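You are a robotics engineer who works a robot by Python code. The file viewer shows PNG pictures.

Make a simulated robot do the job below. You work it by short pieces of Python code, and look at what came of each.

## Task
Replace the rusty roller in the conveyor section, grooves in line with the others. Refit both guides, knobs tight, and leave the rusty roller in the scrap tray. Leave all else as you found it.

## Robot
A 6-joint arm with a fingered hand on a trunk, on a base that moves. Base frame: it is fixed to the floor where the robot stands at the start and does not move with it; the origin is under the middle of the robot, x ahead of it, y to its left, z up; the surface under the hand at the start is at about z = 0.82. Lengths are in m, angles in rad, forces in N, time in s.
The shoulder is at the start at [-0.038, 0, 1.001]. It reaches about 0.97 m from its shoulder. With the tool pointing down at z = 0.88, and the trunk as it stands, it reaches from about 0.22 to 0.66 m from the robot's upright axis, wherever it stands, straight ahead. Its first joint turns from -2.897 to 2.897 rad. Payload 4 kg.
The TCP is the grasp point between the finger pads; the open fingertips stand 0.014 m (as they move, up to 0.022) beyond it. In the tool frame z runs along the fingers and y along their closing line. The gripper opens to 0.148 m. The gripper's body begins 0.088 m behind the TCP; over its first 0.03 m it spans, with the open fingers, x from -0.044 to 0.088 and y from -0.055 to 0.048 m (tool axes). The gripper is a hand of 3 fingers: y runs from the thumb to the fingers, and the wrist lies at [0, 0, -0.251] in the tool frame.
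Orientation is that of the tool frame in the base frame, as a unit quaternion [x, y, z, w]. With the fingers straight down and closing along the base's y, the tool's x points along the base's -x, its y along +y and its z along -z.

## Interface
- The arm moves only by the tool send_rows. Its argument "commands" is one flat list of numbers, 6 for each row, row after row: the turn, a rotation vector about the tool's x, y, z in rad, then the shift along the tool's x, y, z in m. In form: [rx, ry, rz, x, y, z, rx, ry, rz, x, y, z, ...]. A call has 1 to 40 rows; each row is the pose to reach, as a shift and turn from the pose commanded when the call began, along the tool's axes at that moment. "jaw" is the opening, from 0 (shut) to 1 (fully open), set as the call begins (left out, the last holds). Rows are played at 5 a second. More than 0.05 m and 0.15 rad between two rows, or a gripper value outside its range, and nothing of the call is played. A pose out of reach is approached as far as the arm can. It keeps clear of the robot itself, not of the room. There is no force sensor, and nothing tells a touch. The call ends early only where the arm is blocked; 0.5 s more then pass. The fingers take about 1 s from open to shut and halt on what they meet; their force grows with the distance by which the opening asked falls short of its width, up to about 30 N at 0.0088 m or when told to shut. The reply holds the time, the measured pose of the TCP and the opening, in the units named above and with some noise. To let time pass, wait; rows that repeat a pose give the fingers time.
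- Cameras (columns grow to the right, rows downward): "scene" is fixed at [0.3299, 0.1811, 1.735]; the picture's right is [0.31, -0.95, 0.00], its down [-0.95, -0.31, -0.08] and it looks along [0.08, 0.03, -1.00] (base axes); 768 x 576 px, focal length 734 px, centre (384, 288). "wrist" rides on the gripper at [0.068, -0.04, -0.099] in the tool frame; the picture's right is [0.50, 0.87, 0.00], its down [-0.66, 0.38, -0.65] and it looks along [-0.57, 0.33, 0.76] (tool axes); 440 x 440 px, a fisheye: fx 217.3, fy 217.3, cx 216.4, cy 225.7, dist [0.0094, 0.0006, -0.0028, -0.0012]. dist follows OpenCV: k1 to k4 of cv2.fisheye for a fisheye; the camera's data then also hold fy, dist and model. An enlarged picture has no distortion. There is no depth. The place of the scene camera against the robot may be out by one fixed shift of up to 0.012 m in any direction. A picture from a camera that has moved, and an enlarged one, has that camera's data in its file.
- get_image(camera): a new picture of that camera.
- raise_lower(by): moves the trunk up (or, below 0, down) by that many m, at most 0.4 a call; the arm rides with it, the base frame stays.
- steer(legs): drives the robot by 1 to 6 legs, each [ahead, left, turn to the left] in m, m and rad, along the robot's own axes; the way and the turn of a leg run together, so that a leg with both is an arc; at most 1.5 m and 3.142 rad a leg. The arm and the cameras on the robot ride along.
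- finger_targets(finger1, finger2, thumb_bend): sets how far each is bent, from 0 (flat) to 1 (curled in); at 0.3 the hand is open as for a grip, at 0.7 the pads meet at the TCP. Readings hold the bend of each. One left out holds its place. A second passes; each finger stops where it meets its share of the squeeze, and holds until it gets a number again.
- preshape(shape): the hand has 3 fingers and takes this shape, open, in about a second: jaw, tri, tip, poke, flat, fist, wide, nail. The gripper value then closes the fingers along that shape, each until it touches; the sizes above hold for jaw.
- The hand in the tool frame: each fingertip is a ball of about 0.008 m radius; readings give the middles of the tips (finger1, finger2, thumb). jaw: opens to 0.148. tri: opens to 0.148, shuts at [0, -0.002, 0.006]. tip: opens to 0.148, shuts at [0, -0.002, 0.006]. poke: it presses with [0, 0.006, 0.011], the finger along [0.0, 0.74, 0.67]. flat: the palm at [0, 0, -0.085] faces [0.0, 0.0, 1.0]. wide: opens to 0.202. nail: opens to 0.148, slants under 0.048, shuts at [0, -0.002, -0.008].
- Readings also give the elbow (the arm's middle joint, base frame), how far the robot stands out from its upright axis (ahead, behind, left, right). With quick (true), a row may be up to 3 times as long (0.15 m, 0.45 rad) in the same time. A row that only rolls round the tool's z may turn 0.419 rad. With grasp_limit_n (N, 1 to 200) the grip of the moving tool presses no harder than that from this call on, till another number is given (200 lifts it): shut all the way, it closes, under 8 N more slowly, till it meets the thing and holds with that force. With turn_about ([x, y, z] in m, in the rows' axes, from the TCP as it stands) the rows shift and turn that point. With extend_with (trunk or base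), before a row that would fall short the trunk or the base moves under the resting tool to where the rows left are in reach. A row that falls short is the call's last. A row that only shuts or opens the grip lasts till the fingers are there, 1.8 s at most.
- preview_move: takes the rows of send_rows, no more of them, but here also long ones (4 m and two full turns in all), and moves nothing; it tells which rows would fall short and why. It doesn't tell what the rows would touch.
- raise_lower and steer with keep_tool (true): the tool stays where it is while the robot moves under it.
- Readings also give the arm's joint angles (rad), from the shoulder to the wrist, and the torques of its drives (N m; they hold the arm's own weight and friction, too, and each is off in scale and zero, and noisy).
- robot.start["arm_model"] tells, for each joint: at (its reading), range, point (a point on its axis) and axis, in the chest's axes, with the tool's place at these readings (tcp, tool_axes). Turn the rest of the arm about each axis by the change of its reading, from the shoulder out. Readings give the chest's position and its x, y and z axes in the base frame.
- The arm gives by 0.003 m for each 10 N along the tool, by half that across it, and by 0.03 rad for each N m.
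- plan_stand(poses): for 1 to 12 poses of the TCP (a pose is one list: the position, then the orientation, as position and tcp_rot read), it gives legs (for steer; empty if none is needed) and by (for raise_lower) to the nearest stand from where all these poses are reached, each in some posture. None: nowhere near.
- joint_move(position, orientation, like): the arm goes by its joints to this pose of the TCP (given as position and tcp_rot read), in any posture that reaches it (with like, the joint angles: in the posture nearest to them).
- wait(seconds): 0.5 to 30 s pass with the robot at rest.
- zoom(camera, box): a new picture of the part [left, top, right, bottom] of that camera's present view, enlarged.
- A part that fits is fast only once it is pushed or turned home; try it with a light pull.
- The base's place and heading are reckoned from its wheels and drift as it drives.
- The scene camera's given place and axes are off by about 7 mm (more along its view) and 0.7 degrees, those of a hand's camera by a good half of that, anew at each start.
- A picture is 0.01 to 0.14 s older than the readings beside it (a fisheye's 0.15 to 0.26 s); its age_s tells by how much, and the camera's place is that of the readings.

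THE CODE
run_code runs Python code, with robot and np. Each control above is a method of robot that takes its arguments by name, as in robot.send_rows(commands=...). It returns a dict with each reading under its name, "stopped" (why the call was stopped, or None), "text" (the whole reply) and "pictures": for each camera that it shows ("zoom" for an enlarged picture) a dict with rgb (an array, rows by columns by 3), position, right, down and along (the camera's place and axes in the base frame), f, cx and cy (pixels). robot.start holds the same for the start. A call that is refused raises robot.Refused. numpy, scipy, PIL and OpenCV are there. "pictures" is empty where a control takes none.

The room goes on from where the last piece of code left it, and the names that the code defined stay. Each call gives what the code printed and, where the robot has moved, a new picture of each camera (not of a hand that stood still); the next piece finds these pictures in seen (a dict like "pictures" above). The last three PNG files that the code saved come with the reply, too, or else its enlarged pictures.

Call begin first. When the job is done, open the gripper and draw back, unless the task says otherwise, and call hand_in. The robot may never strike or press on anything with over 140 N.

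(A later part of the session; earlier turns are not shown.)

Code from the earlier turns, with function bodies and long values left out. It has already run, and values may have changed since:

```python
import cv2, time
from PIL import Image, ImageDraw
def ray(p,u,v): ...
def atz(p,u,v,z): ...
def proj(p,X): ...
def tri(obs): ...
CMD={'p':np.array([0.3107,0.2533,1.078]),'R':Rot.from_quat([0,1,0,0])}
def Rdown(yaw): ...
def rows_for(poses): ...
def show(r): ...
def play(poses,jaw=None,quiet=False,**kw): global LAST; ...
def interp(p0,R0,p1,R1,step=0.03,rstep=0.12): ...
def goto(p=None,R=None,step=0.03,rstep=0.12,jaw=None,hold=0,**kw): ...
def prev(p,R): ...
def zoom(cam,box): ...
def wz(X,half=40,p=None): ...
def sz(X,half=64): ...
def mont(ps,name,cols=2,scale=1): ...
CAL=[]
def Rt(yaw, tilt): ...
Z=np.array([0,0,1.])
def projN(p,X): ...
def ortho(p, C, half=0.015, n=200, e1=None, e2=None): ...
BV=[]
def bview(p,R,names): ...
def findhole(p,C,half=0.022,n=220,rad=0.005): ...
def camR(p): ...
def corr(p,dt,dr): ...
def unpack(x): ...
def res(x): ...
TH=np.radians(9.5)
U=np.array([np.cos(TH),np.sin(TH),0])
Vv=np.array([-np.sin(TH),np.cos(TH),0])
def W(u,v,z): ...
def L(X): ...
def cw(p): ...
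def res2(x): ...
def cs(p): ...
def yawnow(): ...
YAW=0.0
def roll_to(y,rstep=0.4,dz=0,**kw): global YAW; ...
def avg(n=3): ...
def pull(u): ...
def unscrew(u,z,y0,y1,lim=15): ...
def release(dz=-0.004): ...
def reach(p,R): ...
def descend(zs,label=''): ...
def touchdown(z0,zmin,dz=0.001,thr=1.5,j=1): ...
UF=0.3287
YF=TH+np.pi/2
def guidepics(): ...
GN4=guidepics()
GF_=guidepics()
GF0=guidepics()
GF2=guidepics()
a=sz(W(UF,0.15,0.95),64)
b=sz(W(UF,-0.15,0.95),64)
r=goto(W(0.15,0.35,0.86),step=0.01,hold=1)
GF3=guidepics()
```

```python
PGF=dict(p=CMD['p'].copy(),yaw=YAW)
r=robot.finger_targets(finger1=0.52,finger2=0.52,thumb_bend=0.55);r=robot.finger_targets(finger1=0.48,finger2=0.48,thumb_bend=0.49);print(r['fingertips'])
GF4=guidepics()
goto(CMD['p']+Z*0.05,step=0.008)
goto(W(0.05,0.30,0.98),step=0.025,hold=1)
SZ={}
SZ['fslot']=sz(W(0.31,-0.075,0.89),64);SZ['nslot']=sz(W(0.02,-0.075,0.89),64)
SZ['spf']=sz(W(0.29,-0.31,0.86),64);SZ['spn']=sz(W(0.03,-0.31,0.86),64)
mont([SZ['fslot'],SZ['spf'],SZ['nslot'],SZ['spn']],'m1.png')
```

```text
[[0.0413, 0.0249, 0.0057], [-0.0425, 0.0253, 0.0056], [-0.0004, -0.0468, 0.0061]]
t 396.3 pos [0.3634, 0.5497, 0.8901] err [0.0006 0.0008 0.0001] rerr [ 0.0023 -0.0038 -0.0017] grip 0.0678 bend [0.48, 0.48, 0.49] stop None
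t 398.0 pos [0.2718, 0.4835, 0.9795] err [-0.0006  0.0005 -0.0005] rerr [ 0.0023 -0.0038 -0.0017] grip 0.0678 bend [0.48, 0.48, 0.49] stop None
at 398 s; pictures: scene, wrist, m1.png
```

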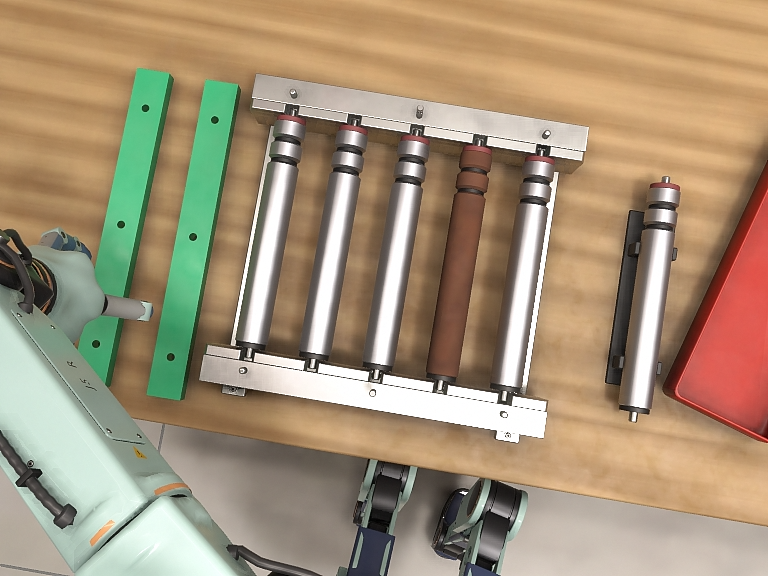

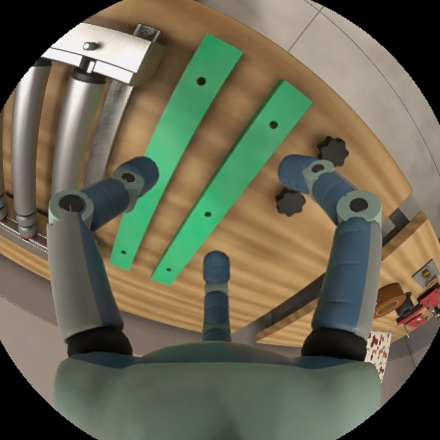

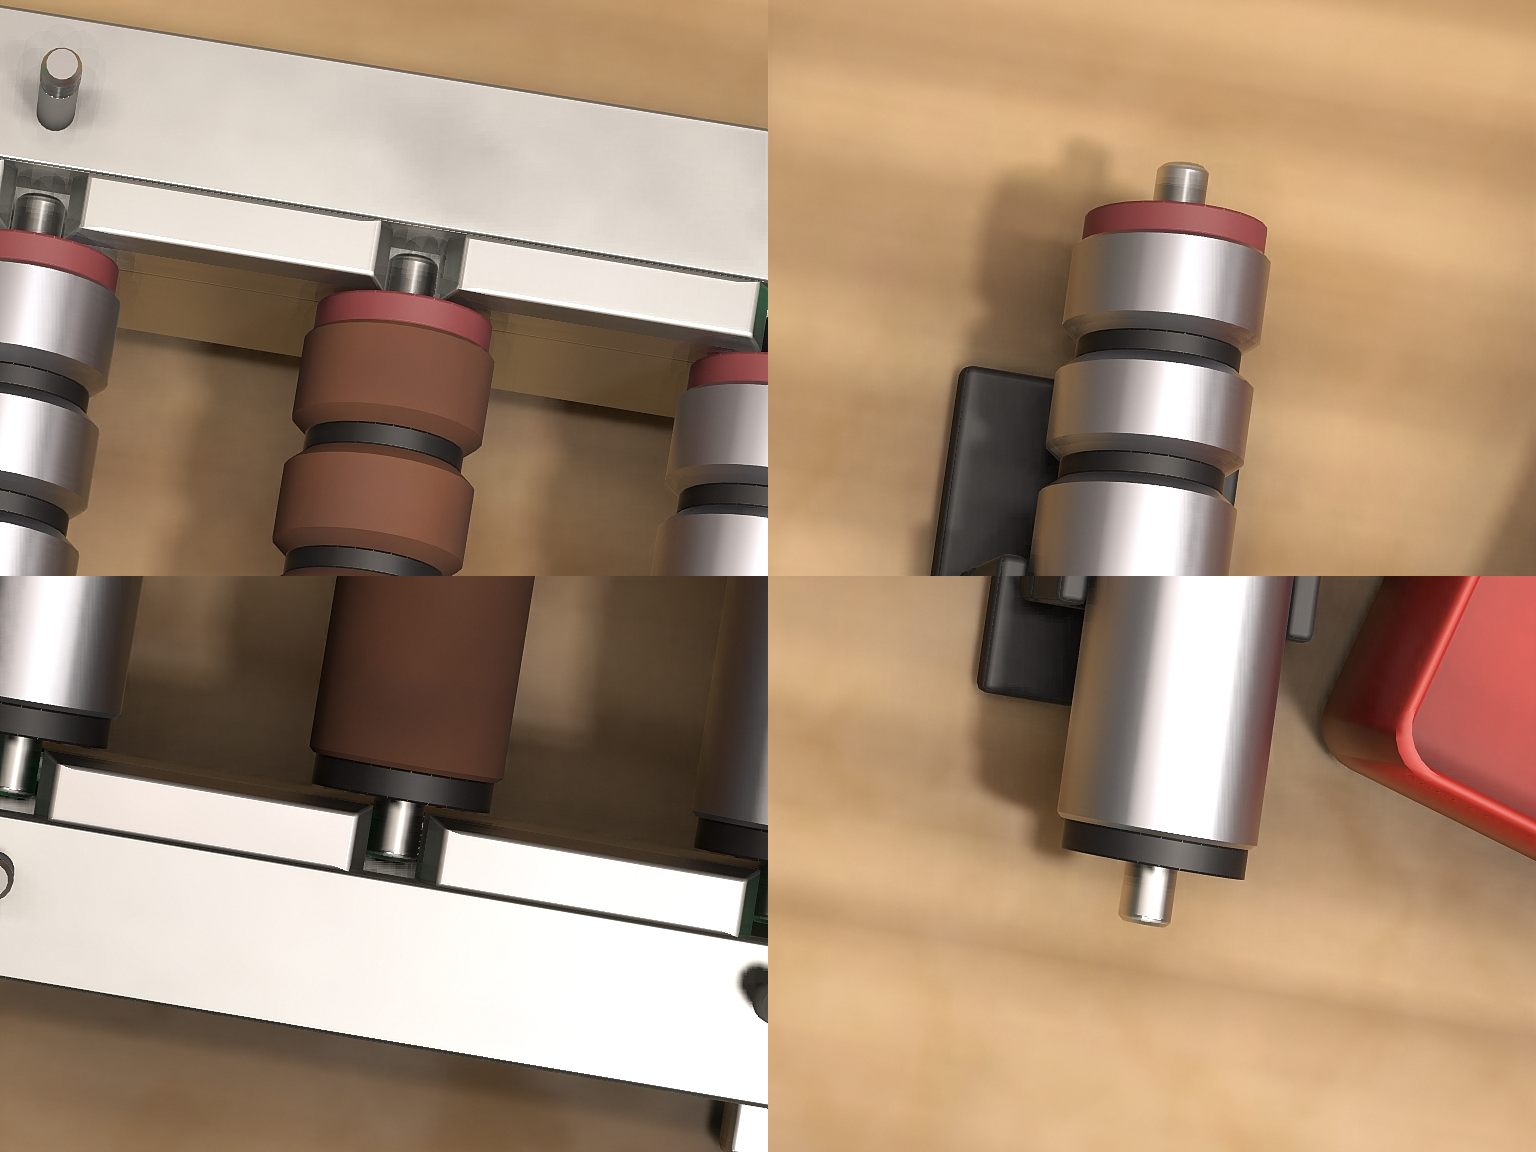

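```python
def tool_ray(p,R,P_,u,v):
    o,d=ray(p,u,v);return R.inv().apply(o-P_),R.inv().apply(d)
def onplane(p,R,P_,u,v,ax,val):
    o,d=tool_ray(p,R,P_,u,v);return o+d*(val-o[ax])/d[ax]
wp=cw(CAL[0]['w'])
for nm,(u,v) in dict(b30_dist=(81,158),b30_mid=(69,203),b48_dist=(128,178),b48_mid=(71,203),b56_dist=(148,185),b56_mid=(88,203),b60_dist=(160,190),b60_mid=(96,206)).items():
    print(nm,onplane(wp,CAL[0]['R'],CAL[0]['p'],u,v,0,0.011))
for nm,(u,v) in dict(b30=(88,150),b48=(142,173),b56=(163,180)).items():
    print(nm,onplane(wp,CAL[0]['R'],CAL[0]['p'],u,v,0,0.0))
# rusty roller axle ends at z=.882
for k,(u,v) in dict(fslot=(413,258),nslot=(394,858-576)).items():print(k,L(atz(cs(SZ[k]),u,v,0.882)))
w6=cw(BV[6]['w']);w7=cw(BV[7]['w'])
X,e=tri([(cs(SZ['spn']),1145-768,920-576),(w6,572-440,136),(w7,1201-880,57)]);print('spare near end',L(X),e)
X,e=tri([(cs(SZ['spf']),1183-768,166),(cw(BV[5]['w']),265,235)]);print('spare far end',L(X),e)
for zz in (0.85,0.86):print(L(atz(cs(SZ['spn']),1145-768,920-576,zz)),L(atz(cs(SZ['spf']),1183-768,168,zz)))
w5=cw(BV[5]['w'])
for nm,o in dict(c1=[(w6,608-440,158),(w5,125,250)],c2=[(w6,590-440,235),(w5,122,286)],c3=[(w6,770-440,272),(w5,271,314)]).items():
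    X,e=tri(o);print(nm,L(X),e)
```

```text
b30_dist [ 0.011  -0.0786 -0.0187]
b30_mid [ 0.011  -0.0675 -0.0474]
b48_dist [ 0.011  -0.0535 -0.0182]
b48_mid [ 0.011  -0.0668 -0.047 ]
b56_dist [ 0.011  -0.0437 -0.0167]
b56_mid [ 0.011  -0.0613 -0.0434]
b60_dist [ 0.011  -0.0375 -0.0165]
b60_mid [ 0.011  -0.058  -0.0431]
b30 [ 0.     -0.0872  0.0078]
b48 [ 0.     -0.0508  0.0085]
b56 [ 0.     -0.0376  0.0111]
fslot [ 0.3136 -0.0743  0.882 ]
nslot [ 0.0143 -0.0755  0.882 ]
spare near end [ 0.0147 -0.3082  0.8586] [0.0005, 0.0012, 0.0007]
spare far end [ 0.3153 -0.3103  0.8505] [0.0, 0.0]
[ 0.0144 -0.3116  0.85  ] [ 0.3151 -0.3105  0.85  ]
[ 0.0149 -0.3083  0.86  ] [ 0.3122 -0.3072  0.86  ]
c1 [ 0.0663 -0.337   0.8701] [0.0015, 0.0015]
c2 [ 0.0116 -0.4884  0.8524] [0.0018, 0.0018]
c3 [ 0.3819 -0.5698  0.8732] [0.0011, 0.0011]
at 398 s; pictures: none, as the robot has not moved
```

```python
goto(W(0.15,-0.1,1.0),step=0.04)
roll_to(-1.93)
r=goto(W(0.2,-0.40,1.02),step=0.03,jaw=1.0,hold=3)
T1=cw(robot.get_image(camera='wrist')['pictures']['wrist']);T1z=cw(zoom('wrist',[80,40,350,310]))
r=goto(W(0.16,-0.29,0.96),step=0.03,hold=3)
T2=cw(robot.get_image(camera='wrist')['pictures']['wrist']);T2z=cw(zoom('wrist',[110,70,330,290]))
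roll_to(-0.37)
r=goto(W(0.10,-0.40,1.02),step=0.03,hold=3)
T3=cw(robot.get_image(camera='wrist')['pictures']['wrist']);T3z=cw(zoom('wrist',[80,40,350,310]))
def grid(p,C,half,n,step=0.05):
    I=Image.fromarray(ortho(p,C,half,n));d=ImageDraw.Draw(I);c=L(C)
    for u in np.arange(-1,1,step):
        y=(n-1)/2-(u-c[0])/(2*half)*n
        if 0<y<n:d.line([0,y,n,y],fill=(0,255,255));d.text((2,y),f'{u:.3f}',fill=(255,255,255))
        x=(n-1)/2-(u-c[1])/(2*half)*n
        if 0<x<n:d.line([x,0,x,n],fill=(0,255,255));d.text((x+2,2),f'{u:.3f}',fill=(255,255,255))
    return I
mont([grid(T1,W(0.2,-0.42,0.87),0.23,690),grid(T3,W(0.2,-0.42,0.87),0.23,690)],'m1.png')
mont([T2z],'m2.png',1,2)
```

```text
t 400.6 pos [0.438, 0.1055, 0.9995] err [ 0.001   0.0005 -0.0005] rerr [ 0.0061 -0.0015 -0.0017] grip 0.0678 bend [0.48, 0.48, 0.49] stop None
t 402.1 pos [0.4381, 0.1056, 0.9995] err [ 0.0011  0.0006 -0.0005] rerr [ 0.      0.     -0.0034] grip 0.0678 bend [0.48, 0.48, 0.49] stop None
t 405.0 pos [0.5349, -0.1833, 1.0194] err [-0.001  -0.0007 -0.0006] rerr [0.0016 0.0011 0.001 ] grip 0.1467 bend [0.29, 0.29, 0.31] stop None
t 406.7 pos [0.4766, -0.0807, 0.9605] err [-0.0017  0.      0.0005] rerr [ 0.0011 -0.0016  0.001 ] grip 0.1467 bend [0.29, 0.29, 0.31] stop None
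t 408.0 pos [0.4765, -0.0808, 0.9605] err [-0.0018 -0.0001  0.0005] rerr [-0.0039  0.0007  0.0019] grip 0.1467 bend [0.29, 0.29, 0.31] stop None
t 409.6 pos [0.4366, -0.1981, 1.0209] err [-0.0006  0.001   0.0009] rerr [-0.0023 -0.0016 -0.002 ] grip 0.1467 bend [0.29, 0.29, 0.31] stop None
at 410 s; pictures: scene, wrist, m1.png, m2.png
```

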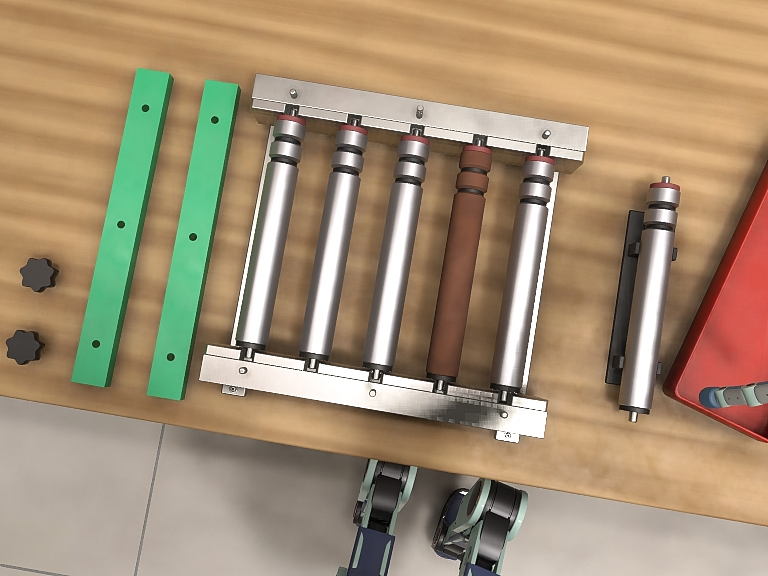

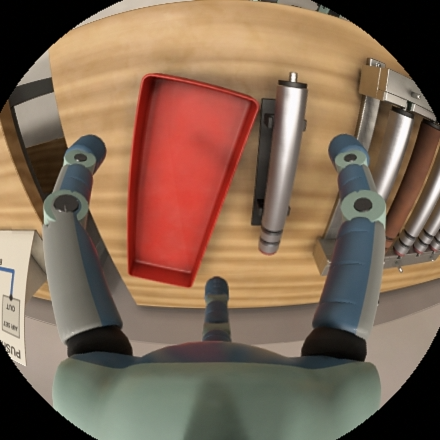

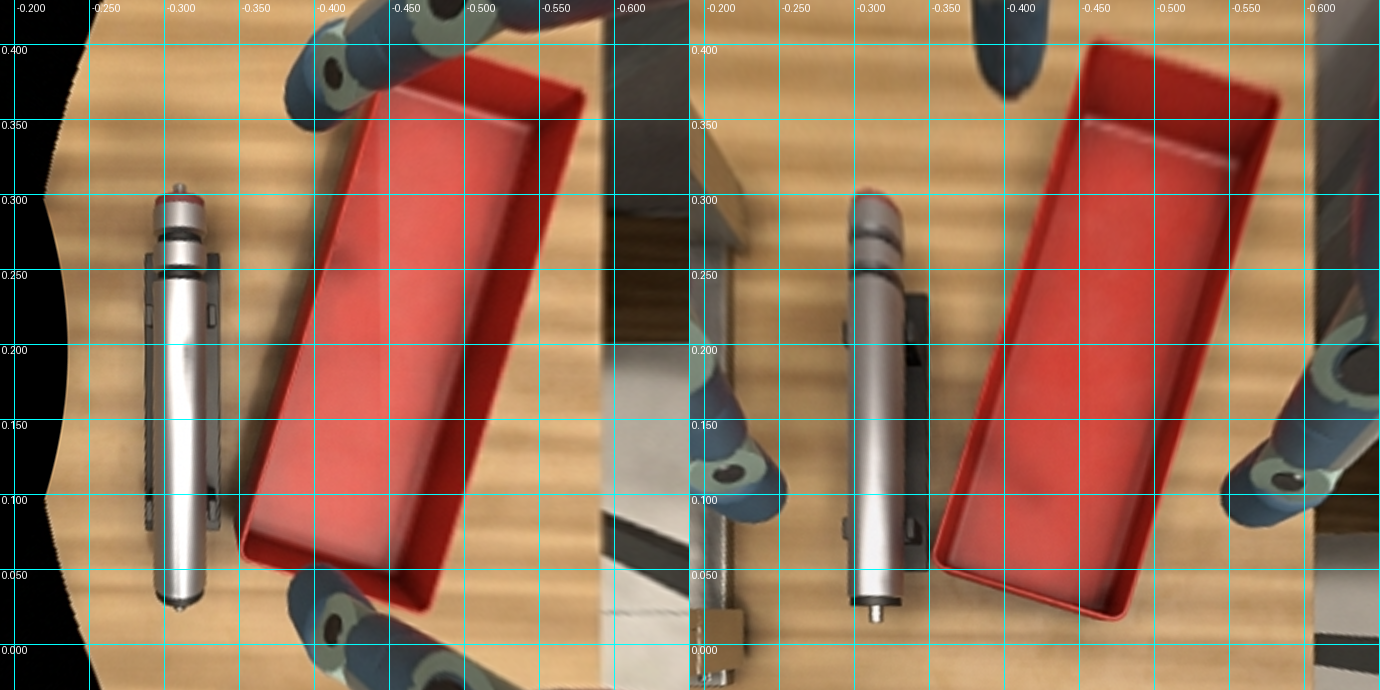

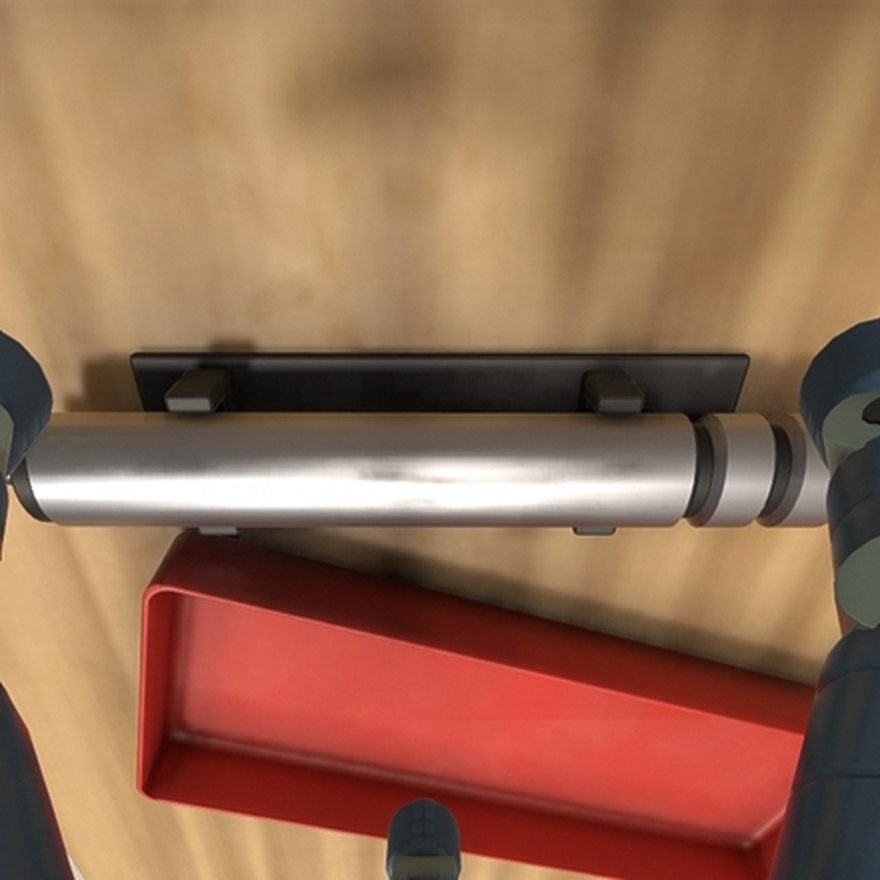

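```python
o,d1=ray(T2z,220,413/2);o,d2=ray(T2z,220,526/2);d=(d1+d2);d/=np.linalg.norm(d)
t=(-0.310-L(o)[1])/(d@Vv);print('spare axis',L(o+t*d),'radius',t*np.sin(np.arccos(d1@d2)/2))
for u,v in((167,410),(212,410),(598,410),(642,410)):
    o,d=ray(T2z,u/2,v/2);t=(-0.29-L(o)[1])/(d@Vv);print('post',L(o+t*d))
UG=0.160;VR=-0.075
goto(W(UG,-0.2,1.0),step=0.04,jaw=0.5)
roll_to(TH)
goto(W(UG,VR+0.0075,0.93),step=0.025,hold=1)
r=robot.finger_targets(finger1=0.50,finger2=0.50,thumb_bend=0.52)
r=goto(W(UG,VR+0.0075,0.886),step=0.008,hold=2);print(r['joint torques'],r['fingertips'])
z=zoom('wrist',[120,110,320,310])
```

```text
spare axis [ 0.1636 -0.31    0.851 ] radius 0.019043254700425696
post [ 0.0721 -0.29    0.8478]
post [ 0.0871 -0.29    0.8478]
post [ 0.2163 -0.29    0.8473]
post [ 0.2311 -0.29    0.8472]
t 411.3 pos [0.462, 0.0078, 1.0] err [-0.0014 -0.0003  0.    ] rerr [-0.0066 -0.0028 -0.004 ] grip 0.0665 bend [0.56, 0.56, 0.5] stop None
t 412.2 pos [0.4619, 0.0077, 1.0001] err [-0.0015 -0.0004  0.0001] rerr [0.     0.     0.0045] grip 0.0741 bend [0.5, 0.5, 0.5] stop None
t 413.9 pos [0.4416, 0.137, 0.9309] err [ 0.0001 -0.0017  0.0009] rerr [-0.0038 -0.0023 -0.0017] grip 0.0742 bend [0.5, 0.5, 0.5] stop None
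t 416.4 pos [0.4415, 0.1389, 0.8858] err [-0.      0.0002 -0.0002] rerr [-0.0018 -0.0022 -0.0017] grip 0.0596 bend [0.5, 0.5, 0.52] stop None
[-1.12, -17.48, -0.37, -6.43, -0.16, 0.01, 0.01] [[0.0395, 0.0222, 0.0059], [-0.0388, 0.0225, 0.0059], [0.0001, -0.0407, 0.0064]]
at 416 s; pictures: scene, wrist, 578_zoom.png
```

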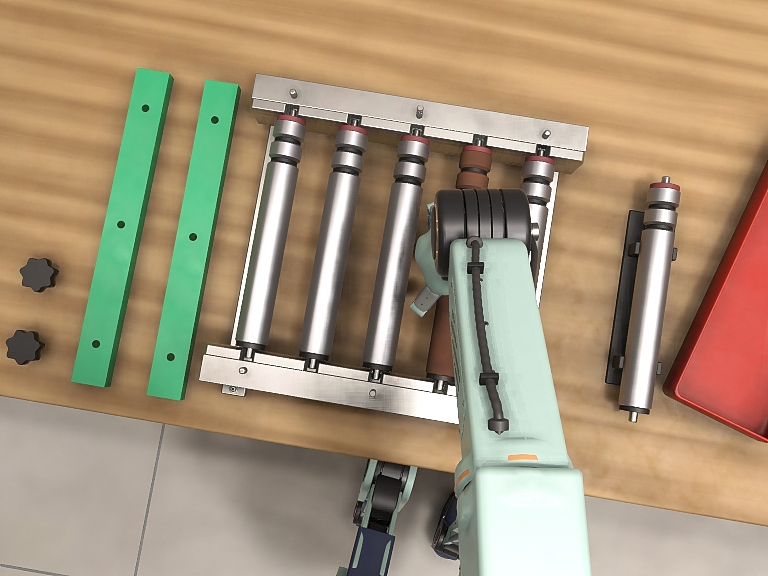

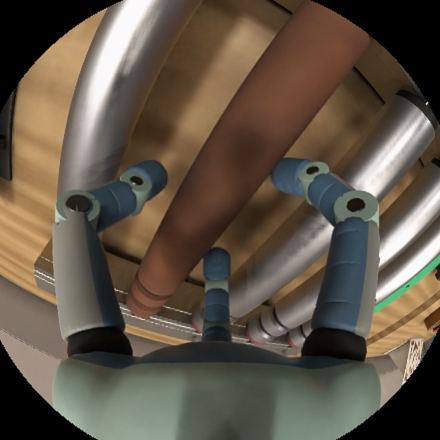

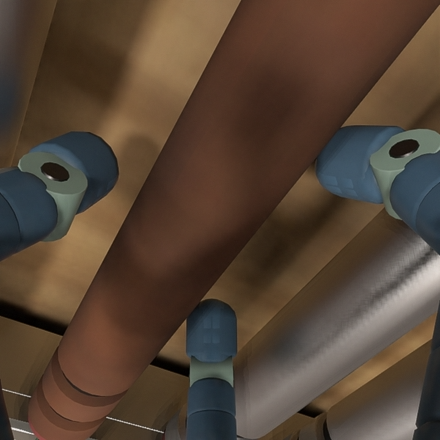

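```python
def cyl(p,l1,l2,rad=0.019):
    o=p['position'];ds=[[ray(p,*q)[1] for q in l] for l in(l1,l2)]
    n=[np.cross(*d) for d in ds];n=[x/np.linalg.norm(x) for x in n]
    mid=sum(ds[0])+sum(ds[1]);n=[x*np.sign(x@mid) for x in n]
    ax=np.cross(n[0],n[1]);ax/=np.linalg.norm(ax)
    c=o+np.linalg.solve(np.array([n[0],n[1],ax]),[rad,rad,0])
    ax=ax*np.sign(ax@U);c=c+ax*(UG-L(c)[0])/(ax@U)
    return L(c),np.array([ax@U,ax@Vv,ax[2]])
print(cyl(cw(z),[(241,0),(75,320)],[(438,8),(160,345)]))
r=robot.finger_targets(finger1=0.545,finger2=0.545,thumb_bend=0.555);print(r['bend'],r['fingertips'],r['joint torques'],L(r['position']))
r=robot.finger_targets(finger1=0.56,finger2=0.56,thumb_bend=0.595);print(r['bend'],r['fingertips'],r['joint torques'],L(r['position']))
RR0=zoom('wrist',[120,110,320,310])
```

```text
(array([ 0.16  , -0.0744,  0.8744]), array([ 0.9979,  0.0178, -0.0629]))
[0.54, 0.54, 0.55] [[0.0324, 0.0193, 0.0066], [-0.0322, 0.0192, 0.006], [-0.0006, -0.0363, 0.0062]] [-0.88, -16.87, -0.31, -7.15, -0.19, 0.02, 0.0] [ 0.1599 -0.0673  0.886 ]
[0.56, 0.56, 0.59] [[0.0291, 0.0192, 0.0072], [-0.029, 0.0188, 0.0069], [0.0005, -0.0291, 0.0076]] [-1.86, -16.57, -0.2, -6.85, 0.37, -0.11, -0.03] [ 0.1598 -0.0681  0.8862]
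at 418 s; pictures: scene, wrist, 582_zoom.png
```

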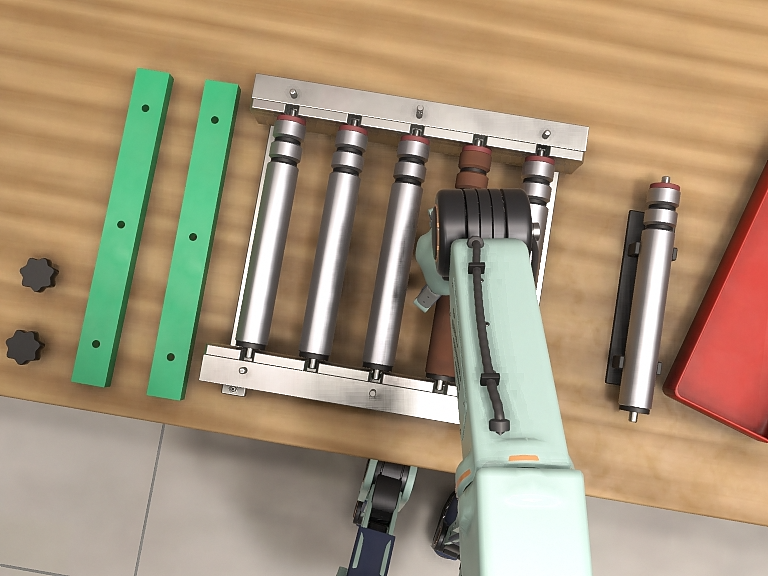

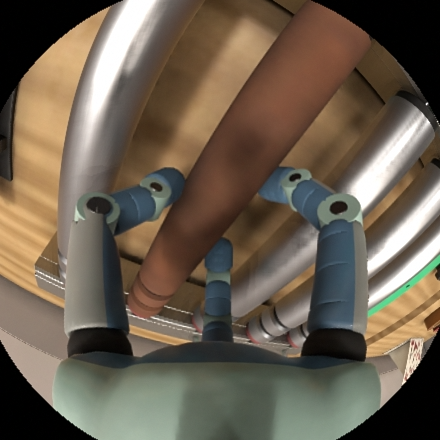

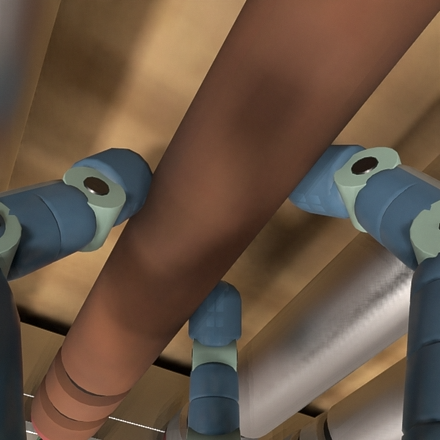

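```python
p0,t0,_=avg()
for zz in (0.890,0.896,0.905,0.92):
    r=goto(W(UG,VR+0.006,zz),step=0.003,hold=1);print(np.array(r['joint torques'])-t0,r['fingertips'])
    if r['position'][2]<zz-0.004: print('held back');break
RR1=zoom('wrist',[120,110,320,310])
mont([RR0,RR1],'m1.png')
```

```text
t 420.8 pos [0.442, 0.1372, 0.8875] err [ 0.0002 -0.0001 -0.0025] rerr [-0.0018 -0.0022 -0.0017] grip 0.0409 bend [0.56, 0.55, 0.59] stop None
[ 0.7433 -3.5467 -0.2233 -2.1633 -0.5133  0.0633  0.0867] [[0.0288, 0.0176, 0.0072], [-0.0285, 0.0187, 0.0072], [-0.0005, -0.0287, 0.0071]]
t 421.8 pos [0.4416, 0.1374, 0.8963] err [-0.0002  0.0001  0.0003] rerr [-0.0018 -0.0022 -0.0017] grip 0.0409 bend [0.56, 0.55, 0.59] stop None
[ 1.1033 -2.7867  0.3367 -2.3933 -0.4533  0.1033  0.0067] [[0.0288, 0.0176, 0.0072], [-0.0285, 0.0187, 0.0072], [-0.0005, -0.0287, 0.0071]]
t 422.9 pos [0.4421, 0.1391, 0.9047] err [ 0.0003  0.0018 -0.0003] rerr [-0.002  -0.0002 -0.0017] grip 0.0409 bend [0.56, 0.55, 0.59] stop None
[ 1.3533 -2.8067 -0.0433 -2.4033 -0.4833  0.0733  0.0367] [[0.0288, 0.0176, 0.0072], [-0.0285, 0.0187, 0.0072], [-0.0005, -0.0287, 0.0071]]
t 424.7 pos [0.4421, 0.1363, 0.9188] err [ 0.0003 -0.001  -0.0012] rerr [-0.002  -0.0002 -0.0017] grip 0.0409 bend [0.56, 0.55, 0.59] stop None
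[ 1.2033 -2.1267  0.2567 -2.4233 -0.4833  0.1133 -0.0133] [[0.0288, 0.0176, 0.0072], [-0.0285, 0.0187, 0.0072], [-0.0005, -0.0287, 0.0071]]
at 425 s; pictures: scene, wrist, m1.png
```

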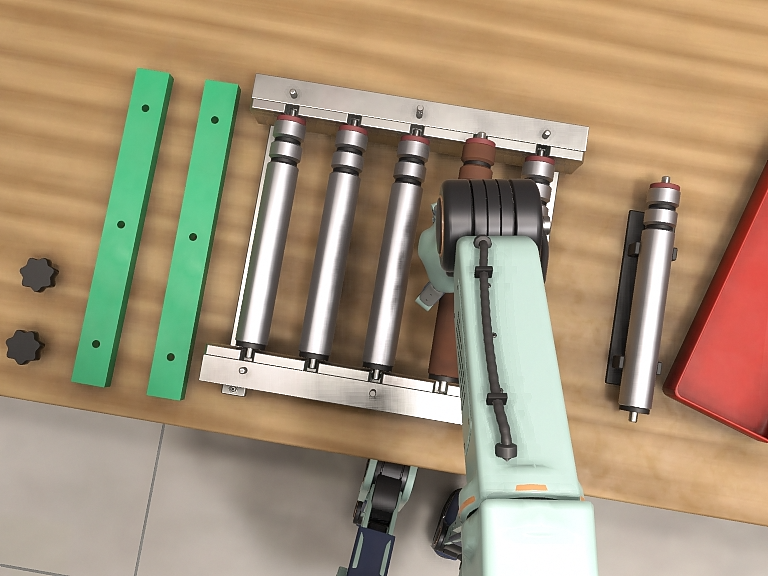

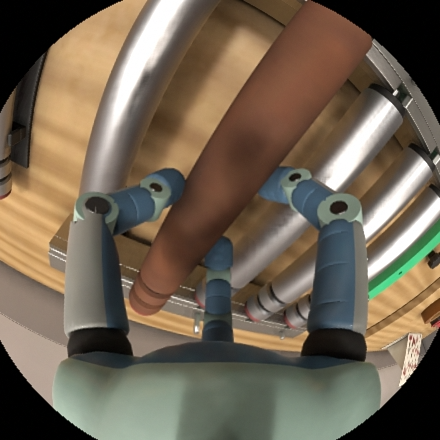

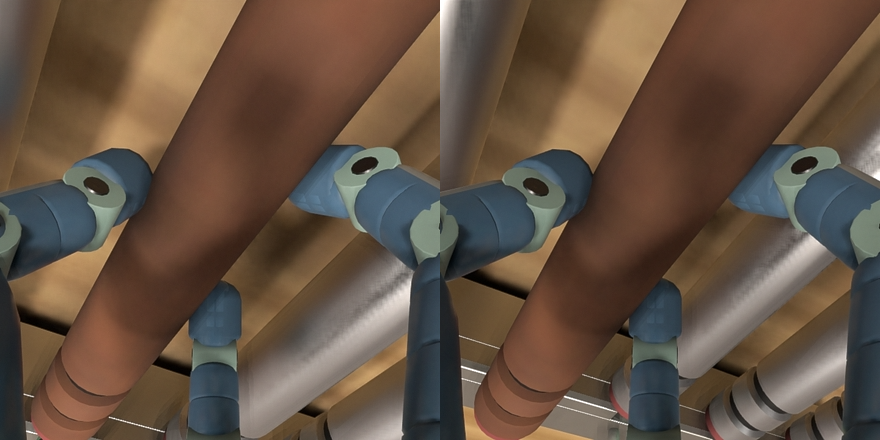

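```python
REFR=dict(f=sz(W(0.31,-0.075,0.89),64),n=sz(W(0.02,-0.075,0.89),64),p=CMD['p'].copy(),w=robot.get_image(camera='wrist')['pictures']['wrist'])
goto(W(UG,VR+0.006,0.97),step=0.012)
YT=TH-np.radians(16.8)
ex=np.array([np.cos(YT),np.sin(YT),0]);ey=np.array([-np.sin(YT),np.cos(YT),0])
PT=W(0.211,-0.467,0)-0.004*ex+0.011*ey
goto(PT+Z*0.97,Rdown(YT),step=0.02);YAW=YT
r=goto(PT+Z*0.91,step=0.012,hold=2)
z=zoom('wrist',[40,40,400,400])
mont([REFR['f'],REFR['n']],'m1.png')
mont([grid(cw(robot.get_image(camera='wrist')['pictures']['wrist']),W(0.2,-0.45,0.87),0.23,690)],'m2.png',1)
```

```text
t 426.0 pos [0.4421, 0.138, 0.9698] err [ 0.0003  0.0007 -0.0002] rerr [-0.0018 -0.0022 -0.0017] grip 0.0409 bend [0.56, 0.55, 0.59] stop None
t 430.4 pos [0.5536, -0.2368, 0.9683] err [-0.0016 -0.0013 -0.0017] rerr [0.0003 0.004  0.0013] grip 0.0411 bend [0.56, 0.56, 0.59] stop None
t 431.8 pos [0.5541, -0.237, 0.9098] err [-0.0011 -0.0015 -0.0002] rerr [0.0001 0.002  0.0013] grip 0.0411 bend [0.56, 0.56, 0.59] stop None
at 432 s; pictures: scene, wrist, m1.png, m2.png
```

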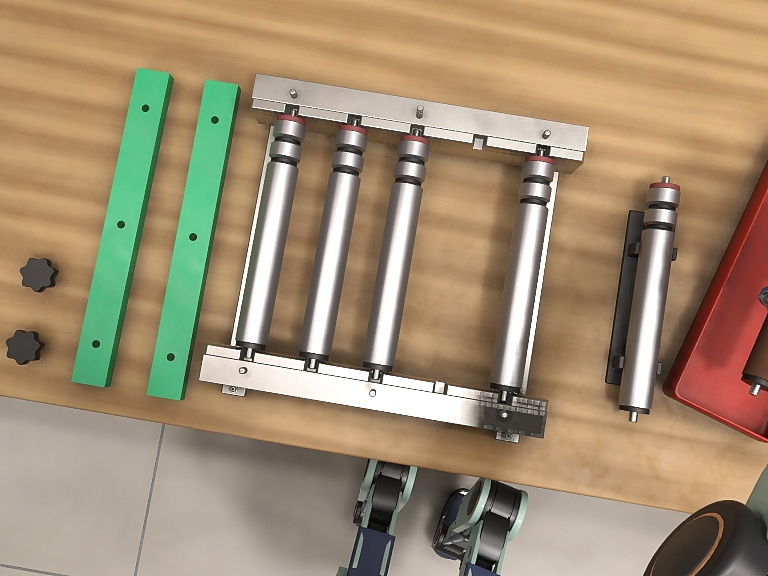

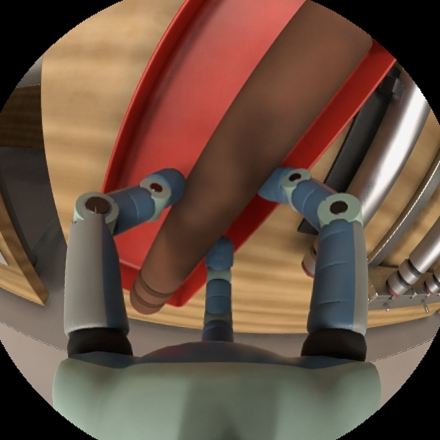

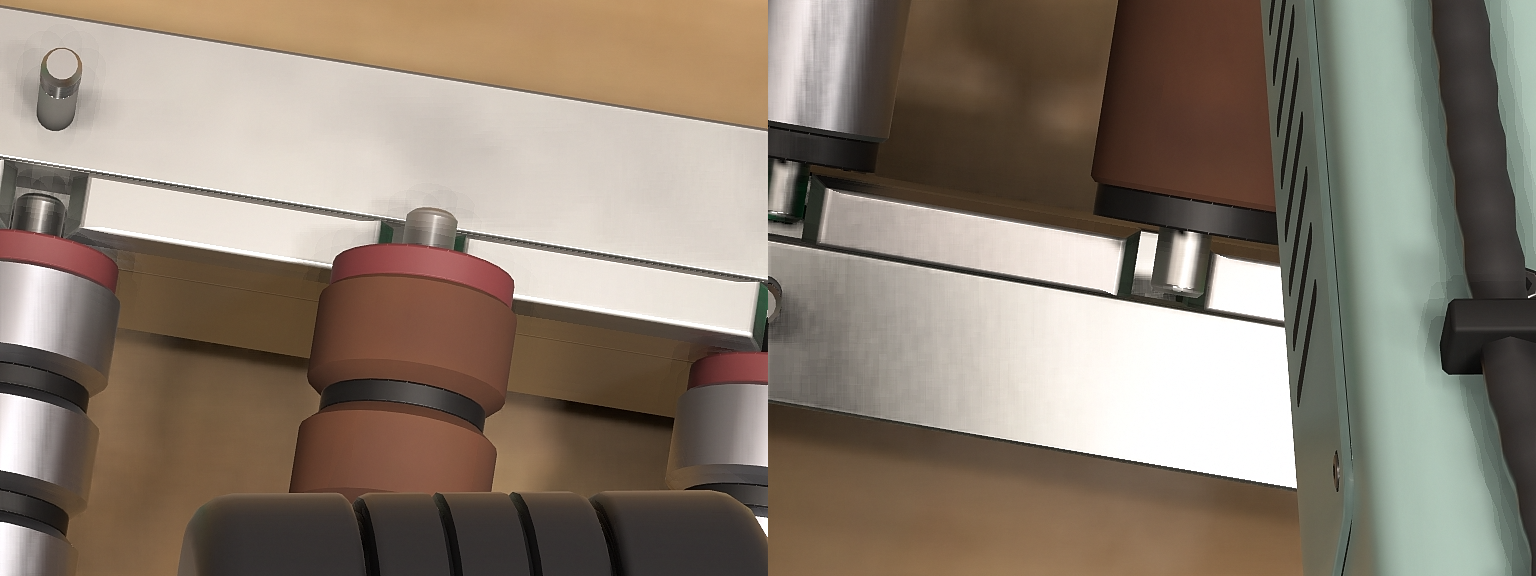

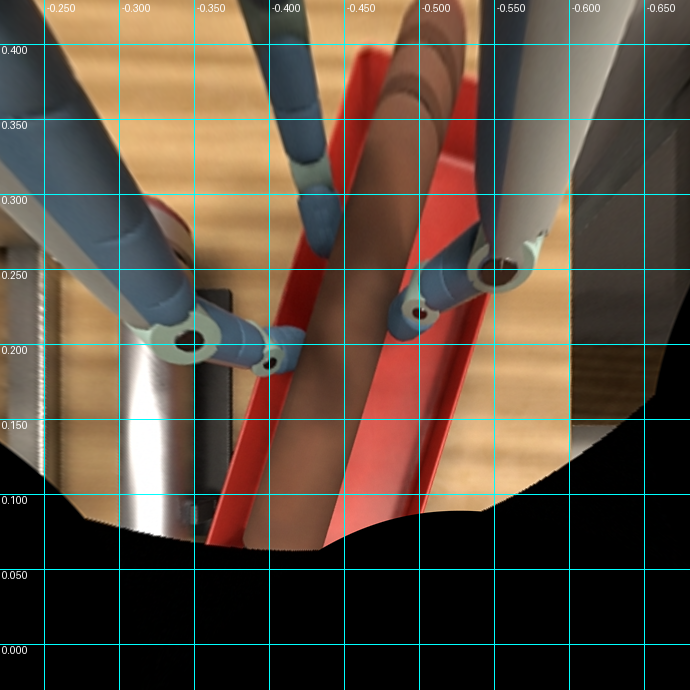

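```python
o=descend([0.895,0.885,0.875,0.865,0.856])
if max(x[2][1] for x in o)-o[0][2][1]<1.5:
    zc=touchdown(0.852,0.836)
z=sz(W(0.07,-0.42,0.85),90)
```

```text
z 0.8950 err [-0.0007 -0.0003 -0.001 ] tq [  2.06 -26.37  -0.48  -9.86  -0.18  -0.06  -0.02]
z 0.8850 err [-0.0017 -0.0004 -0.0007] tq [  1.88 -26.54  -0.13  -9.88  -0.13  -0.03   0.01]
z 0.8750 err [0.0006 0.0005 0.0004] tq [  1.8  -26.84  -0.6   -9.49  -0.13  -0.06  -0.05]
z 0.8650 err [ 0.0002  0.0004 -0.0003] tq [  1.8  -26.75  -0.33  -9.68  -0.16   0.01   0.  ]
z 0.8560 err [-0.0005 -0.0011 -0.0005] tq [  1.88 -26.74  -0.47  -9.61  -0.13  -0.02   0.  ]
z 0.8510 err [-0.0012 -0.001   0.0009] tq [  2.09 -26.24  -0.38  -9.08  -0.15   0.08  -0.04]
z 0.8500 err [ 0.0001 -0.0006  0.0007] tq [  1.77 -26.42  -0.21  -9.48  -0.12  -0.11   0.02]
z 0.8490 err [-0.0001 -0.0006  0.0015] tq [  2.3  -24.54  -0.47  -8.59  -0.36  -0.06   0.04]
contact at 0.849
at 443 s; pictures: scene, wrist, 619_zoom.png
```

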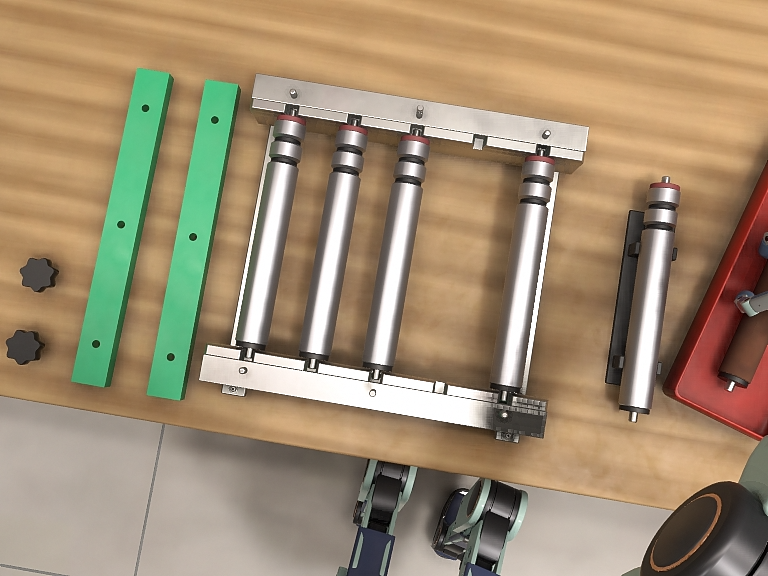

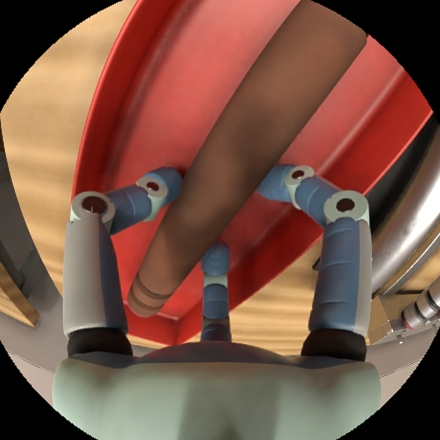

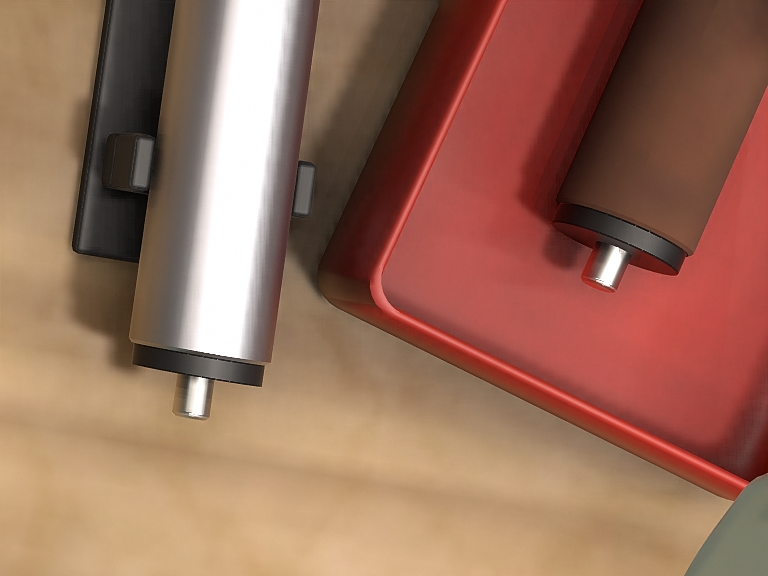

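```python
r=robot.finger_targets(finger1=0.55,finger2=0.55,thumb_bend=0.565);print(r['fingertips'])
r=robot.finger_targets(finger1=0.51,finger2=0.51,thumb_bend=0.535);print(r['fingertips'])
robot.wait(seconds=1)
goto(PT+Z*0.89,step=0.008)
goto(PT+Z*0.97,step=0.02,hold=2)
a=robot.get_image(camera='wrist')['pictures']['wrist']
mont([a],'m1.png',1,1.5)
goto(W(UG,-0.310+0.0075,0.95),Rdown(TH),step=0.025,hold=2);YAW=TH
r=robot.finger_targets(finger1=0.50,finger2=0.50,thumb_bend=0.52)
goto(W(UG,-0.310+0.0075,0.905),step=0.012,hold=2)
SP1=zoom('wrist',[120,110,320,310])
```

```text
[[0.0304, 0.0195, 0.0073], [-0.0334, 0.0199, 0.0076], [-0.0005, -0.0301, 0.0069]]
[[0.0368, 0.0211, 0.0057], [-0.0372, 0.0222, 0.0061], [0.0004, -0.0399, 0.0055]]
t 447.7 pos [0.5544, -0.2357, 0.891] err [-0.0008 -0.0002  0.001 ] rerr [-0.004   0.0003 -0.0007] grip 0.0569 bend [0.51, 0.51, 0.53] stop None
t 449.0 pos [0.5548, -0.2348, 0.9707] err [-0.0004  0.0007  0.0007] rerr [-0.004   0.0003 -0.0007] grip 0.0569 bend [0.51, 0.51, 0.53] stop None
t 451.0 pos [0.4789, -0.0926, 0.95] err [-0.0014  0.0004  0.    ] rerr [-0.0038 -0.0023  0.0003] grip 0.0569 bend [0.51, 0.51, 0.53] stop None
t 453.1 pos [0.4802, -0.0932, 0.9054] err [-0.0001 -0.0002  0.0004] rerr [-0.0018 -0.0022  0.0003] grip 0.06 bend [0.5, 0.5, 0.52] stop None
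at 453 s; pictures: scene, wrist, m1.png
```

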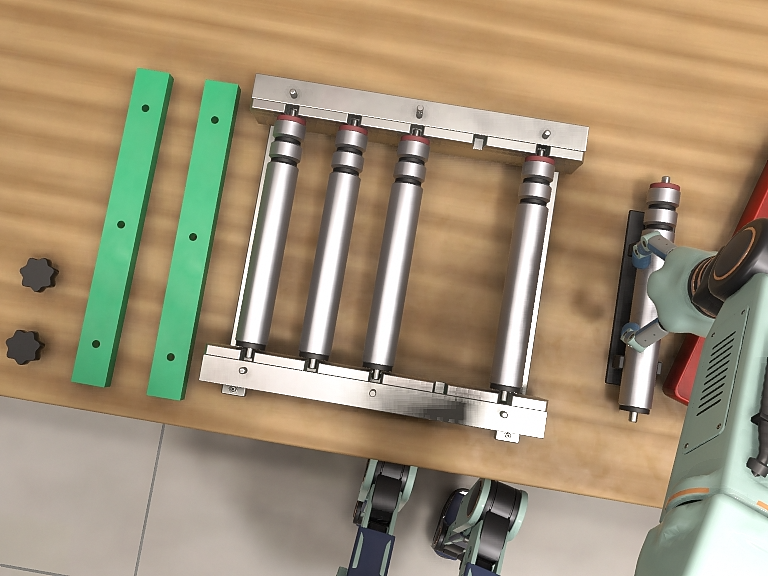

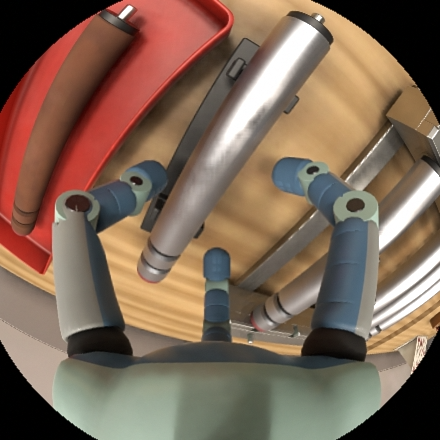

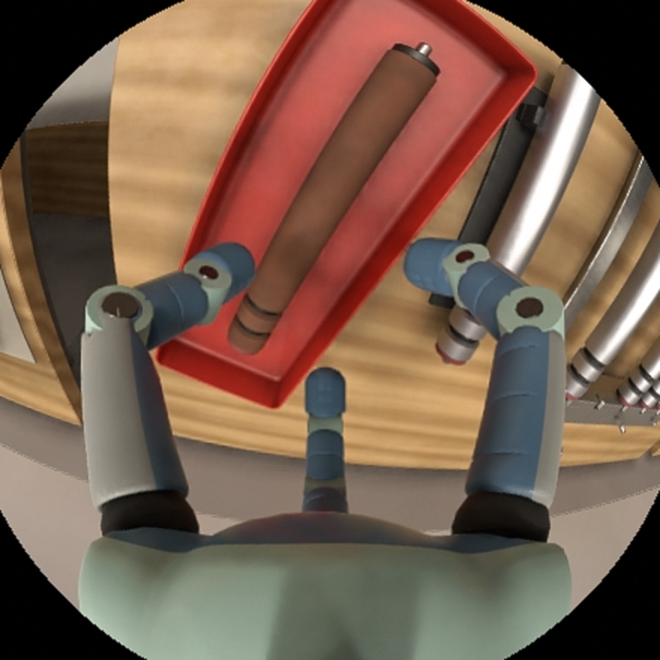

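```python
o=descend([0.885,0.872,0.863])
SP2=zoom('wrist',[120,110,320,310])
def edgepts(p,a,b,n=25,w=10):
    im=cv2.GaussianBlur(p['rgb'].astype(np.float32),(0,0),0.8);a=np.array(a,float);b=np.array(b,float)
    d=(b-a)/np.linalg.norm(b-a);nn=np.array([-d[1],d[0]]);s=np.arange(-w,w+.01,0.25);out=[]
    for t in np.linspace(0,1,n):
        q=a+(b-a)*t+s[:,None]*nn
        v=cv2.remap(im,q[None,:,0].astype(np.float32),q[None,:,1].astype(np.float32),cv2.INTER_LINEAR)[0]
        g=np.linalg.norm(v[4:]-v[:-4],axis=1);out.append(q[g.argmax()+2])
    return np.array(out)
B=Image.blend(Image.fromarray(RR0['rgb']),Image.fromarray(SP2['rgb']),0.5)
mont([RR0,SP2,B],'m1.png',3)
```

```text
z 0.8850 err [-0.0014  0.0002  0.0002] tq [  0.46 -18.28  -0.19  -7.12  -0.08  -0.05  -0.  ]
z 0.8720 err [-0.0007 -0.0001  0.0001] tq [  0.32 -18.38  -0.38  -7.14  -0.15   0.04   0.02]
z 0.8630 err [-0.0008 -0.0004 -0.0001] tq [  0.58 -18.45  -0.05  -6.7   -0.11  -0.04  -0.02]
at 458 s; pictures: scene, wrist, m1.png
```

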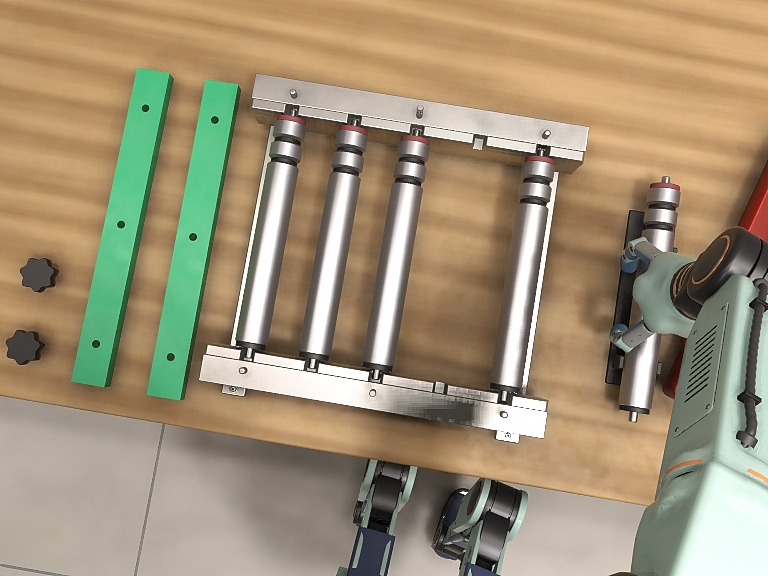

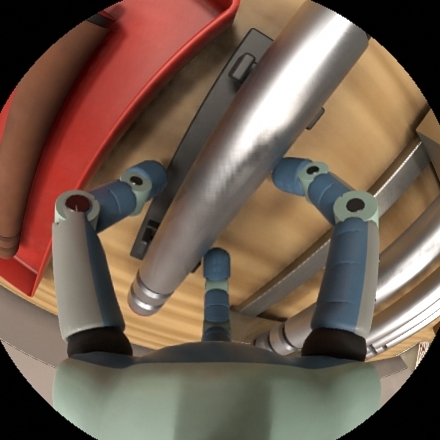

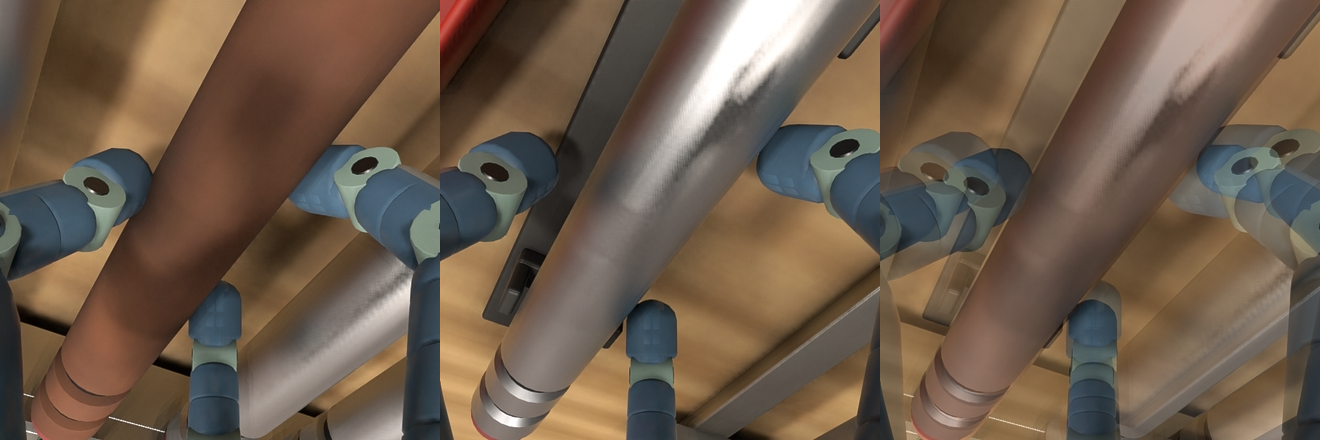

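```python
r=robot.finger_targets(finger1=0.545,finger2=0.545,thumb_bend=0.555);print(r['bend'],r['fingertips'],r['joint torques'],L(r['position']))
r=robot.finger_targets(finger1=0.56,finger2=0.56,thumb_bend=0.595);print(r['bend'],r['fingertips'],r['joint torques'],L(r['position']))
p0,t0,_=avg()
for zz in (0.867,0.873,0.885,0.90):
    r=goto(W(UG,-0.310+0.0065,zz),step=0.003,hold=1);print(np.array(r['joint torques'])-t0,r['fingertips'])
    if r['position'][2]<zz-0.004: print('held back');break
SP3=zoom('wrist',[120,110,320,310])
B=Image.blend(Image.fromarray(RR1['rgb']),Image.fromarray(SP3['rgb']),0.5)
mont([RR1,SP3,B],'m1.png',3)
```

```text
[0.54, 0.54, 0.55] [[0.032, 0.0193, 0.0064], [-0.0321, 0.0187, 0.0056], [-0.0006, -0.0352, 0.0051]] [0.44, -18.25, -0.21, -6.99, -0.16, 0.0, -0.01] [ 0.1591 -0.3027  0.863 ]
[0.56, 0.56, 0.58] [[0.0291, 0.0176, 0.0057], [-0.0289, 0.0184, 0.0066], [0.0003, -0.029, 0.0056]] [-0.72, -17.07, -0.53, -5.74, 0.39, 0.3, -0.05] [ 0.159  -0.3038  0.864 ]
t 462.7 pos [0.4806, -0.0935, 0.865] err [ 0.0001  0.0005 -0.002 ] rerr [-0.002  -0.0002  0.0003] grip 0.0401 bend [0.56, 0.56, 0.58] stop None
[ 1.19   -3.8067  0.12   -2.4967 -0.3133 -0.1733 -0.0967] [[0.0281, 0.0179, 0.0054], [-0.0281, 0.0182, 0.0059], [0.0004, -0.0294, 0.0062]]
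t 463.6 pos [0.4794, -0.0938, 0.8731] err [-0.0011  0.0002  0.0001] rerr [-0.0018 -0.0022  0.0003] grip 0.0347 bend [0.57, 0.57, 0.59] stop None
[ 0.86   -0.5867  0.17   -0.3767 -0.3733 -0.4433  0.0433] [[0.0266, 0.017, 0.0053], [-0.0262, 0.0166, 0.0056], [0.0001, -0.0251, 0.0039]]
t 465.2 pos [0.4803, -0.0944, 0.887] err [-0.0002 -0.0004  0.002 ] rerr [-0.0018 -0.0022  0.0003] grip 0.0397 bend [0.56, 0.56, 0.58] stop None
[ 1.28   -0.2667 -0.06   -1.1667 -0.3833 -0.3833  0.0033] [[0.0302, 0.0169, 0.0058], [-0.0297, 0.0169, 0.0055], [-0.0006, -0.0286, 0.006]]
t 466.9 pos [0.4802, -0.0953, 0.9002] err [-0.0003 -0.0013  0.0002] rerr [-0.0018 -0.0022  0.0003] grip 0.0392 bend [0.56, 0.56, 0.58] stop None
[ 1.48   -0.9767  0.09   -1.5767 -0.3833 -0.3233  0.0133] [[0.0286, 0.0172, 0.0055], [-0.0297, 0.0169, 0.0055], [-0.0006, -0.0286, 0.006]]
at 467 s; pictures: scene, wrist, m1.png
```

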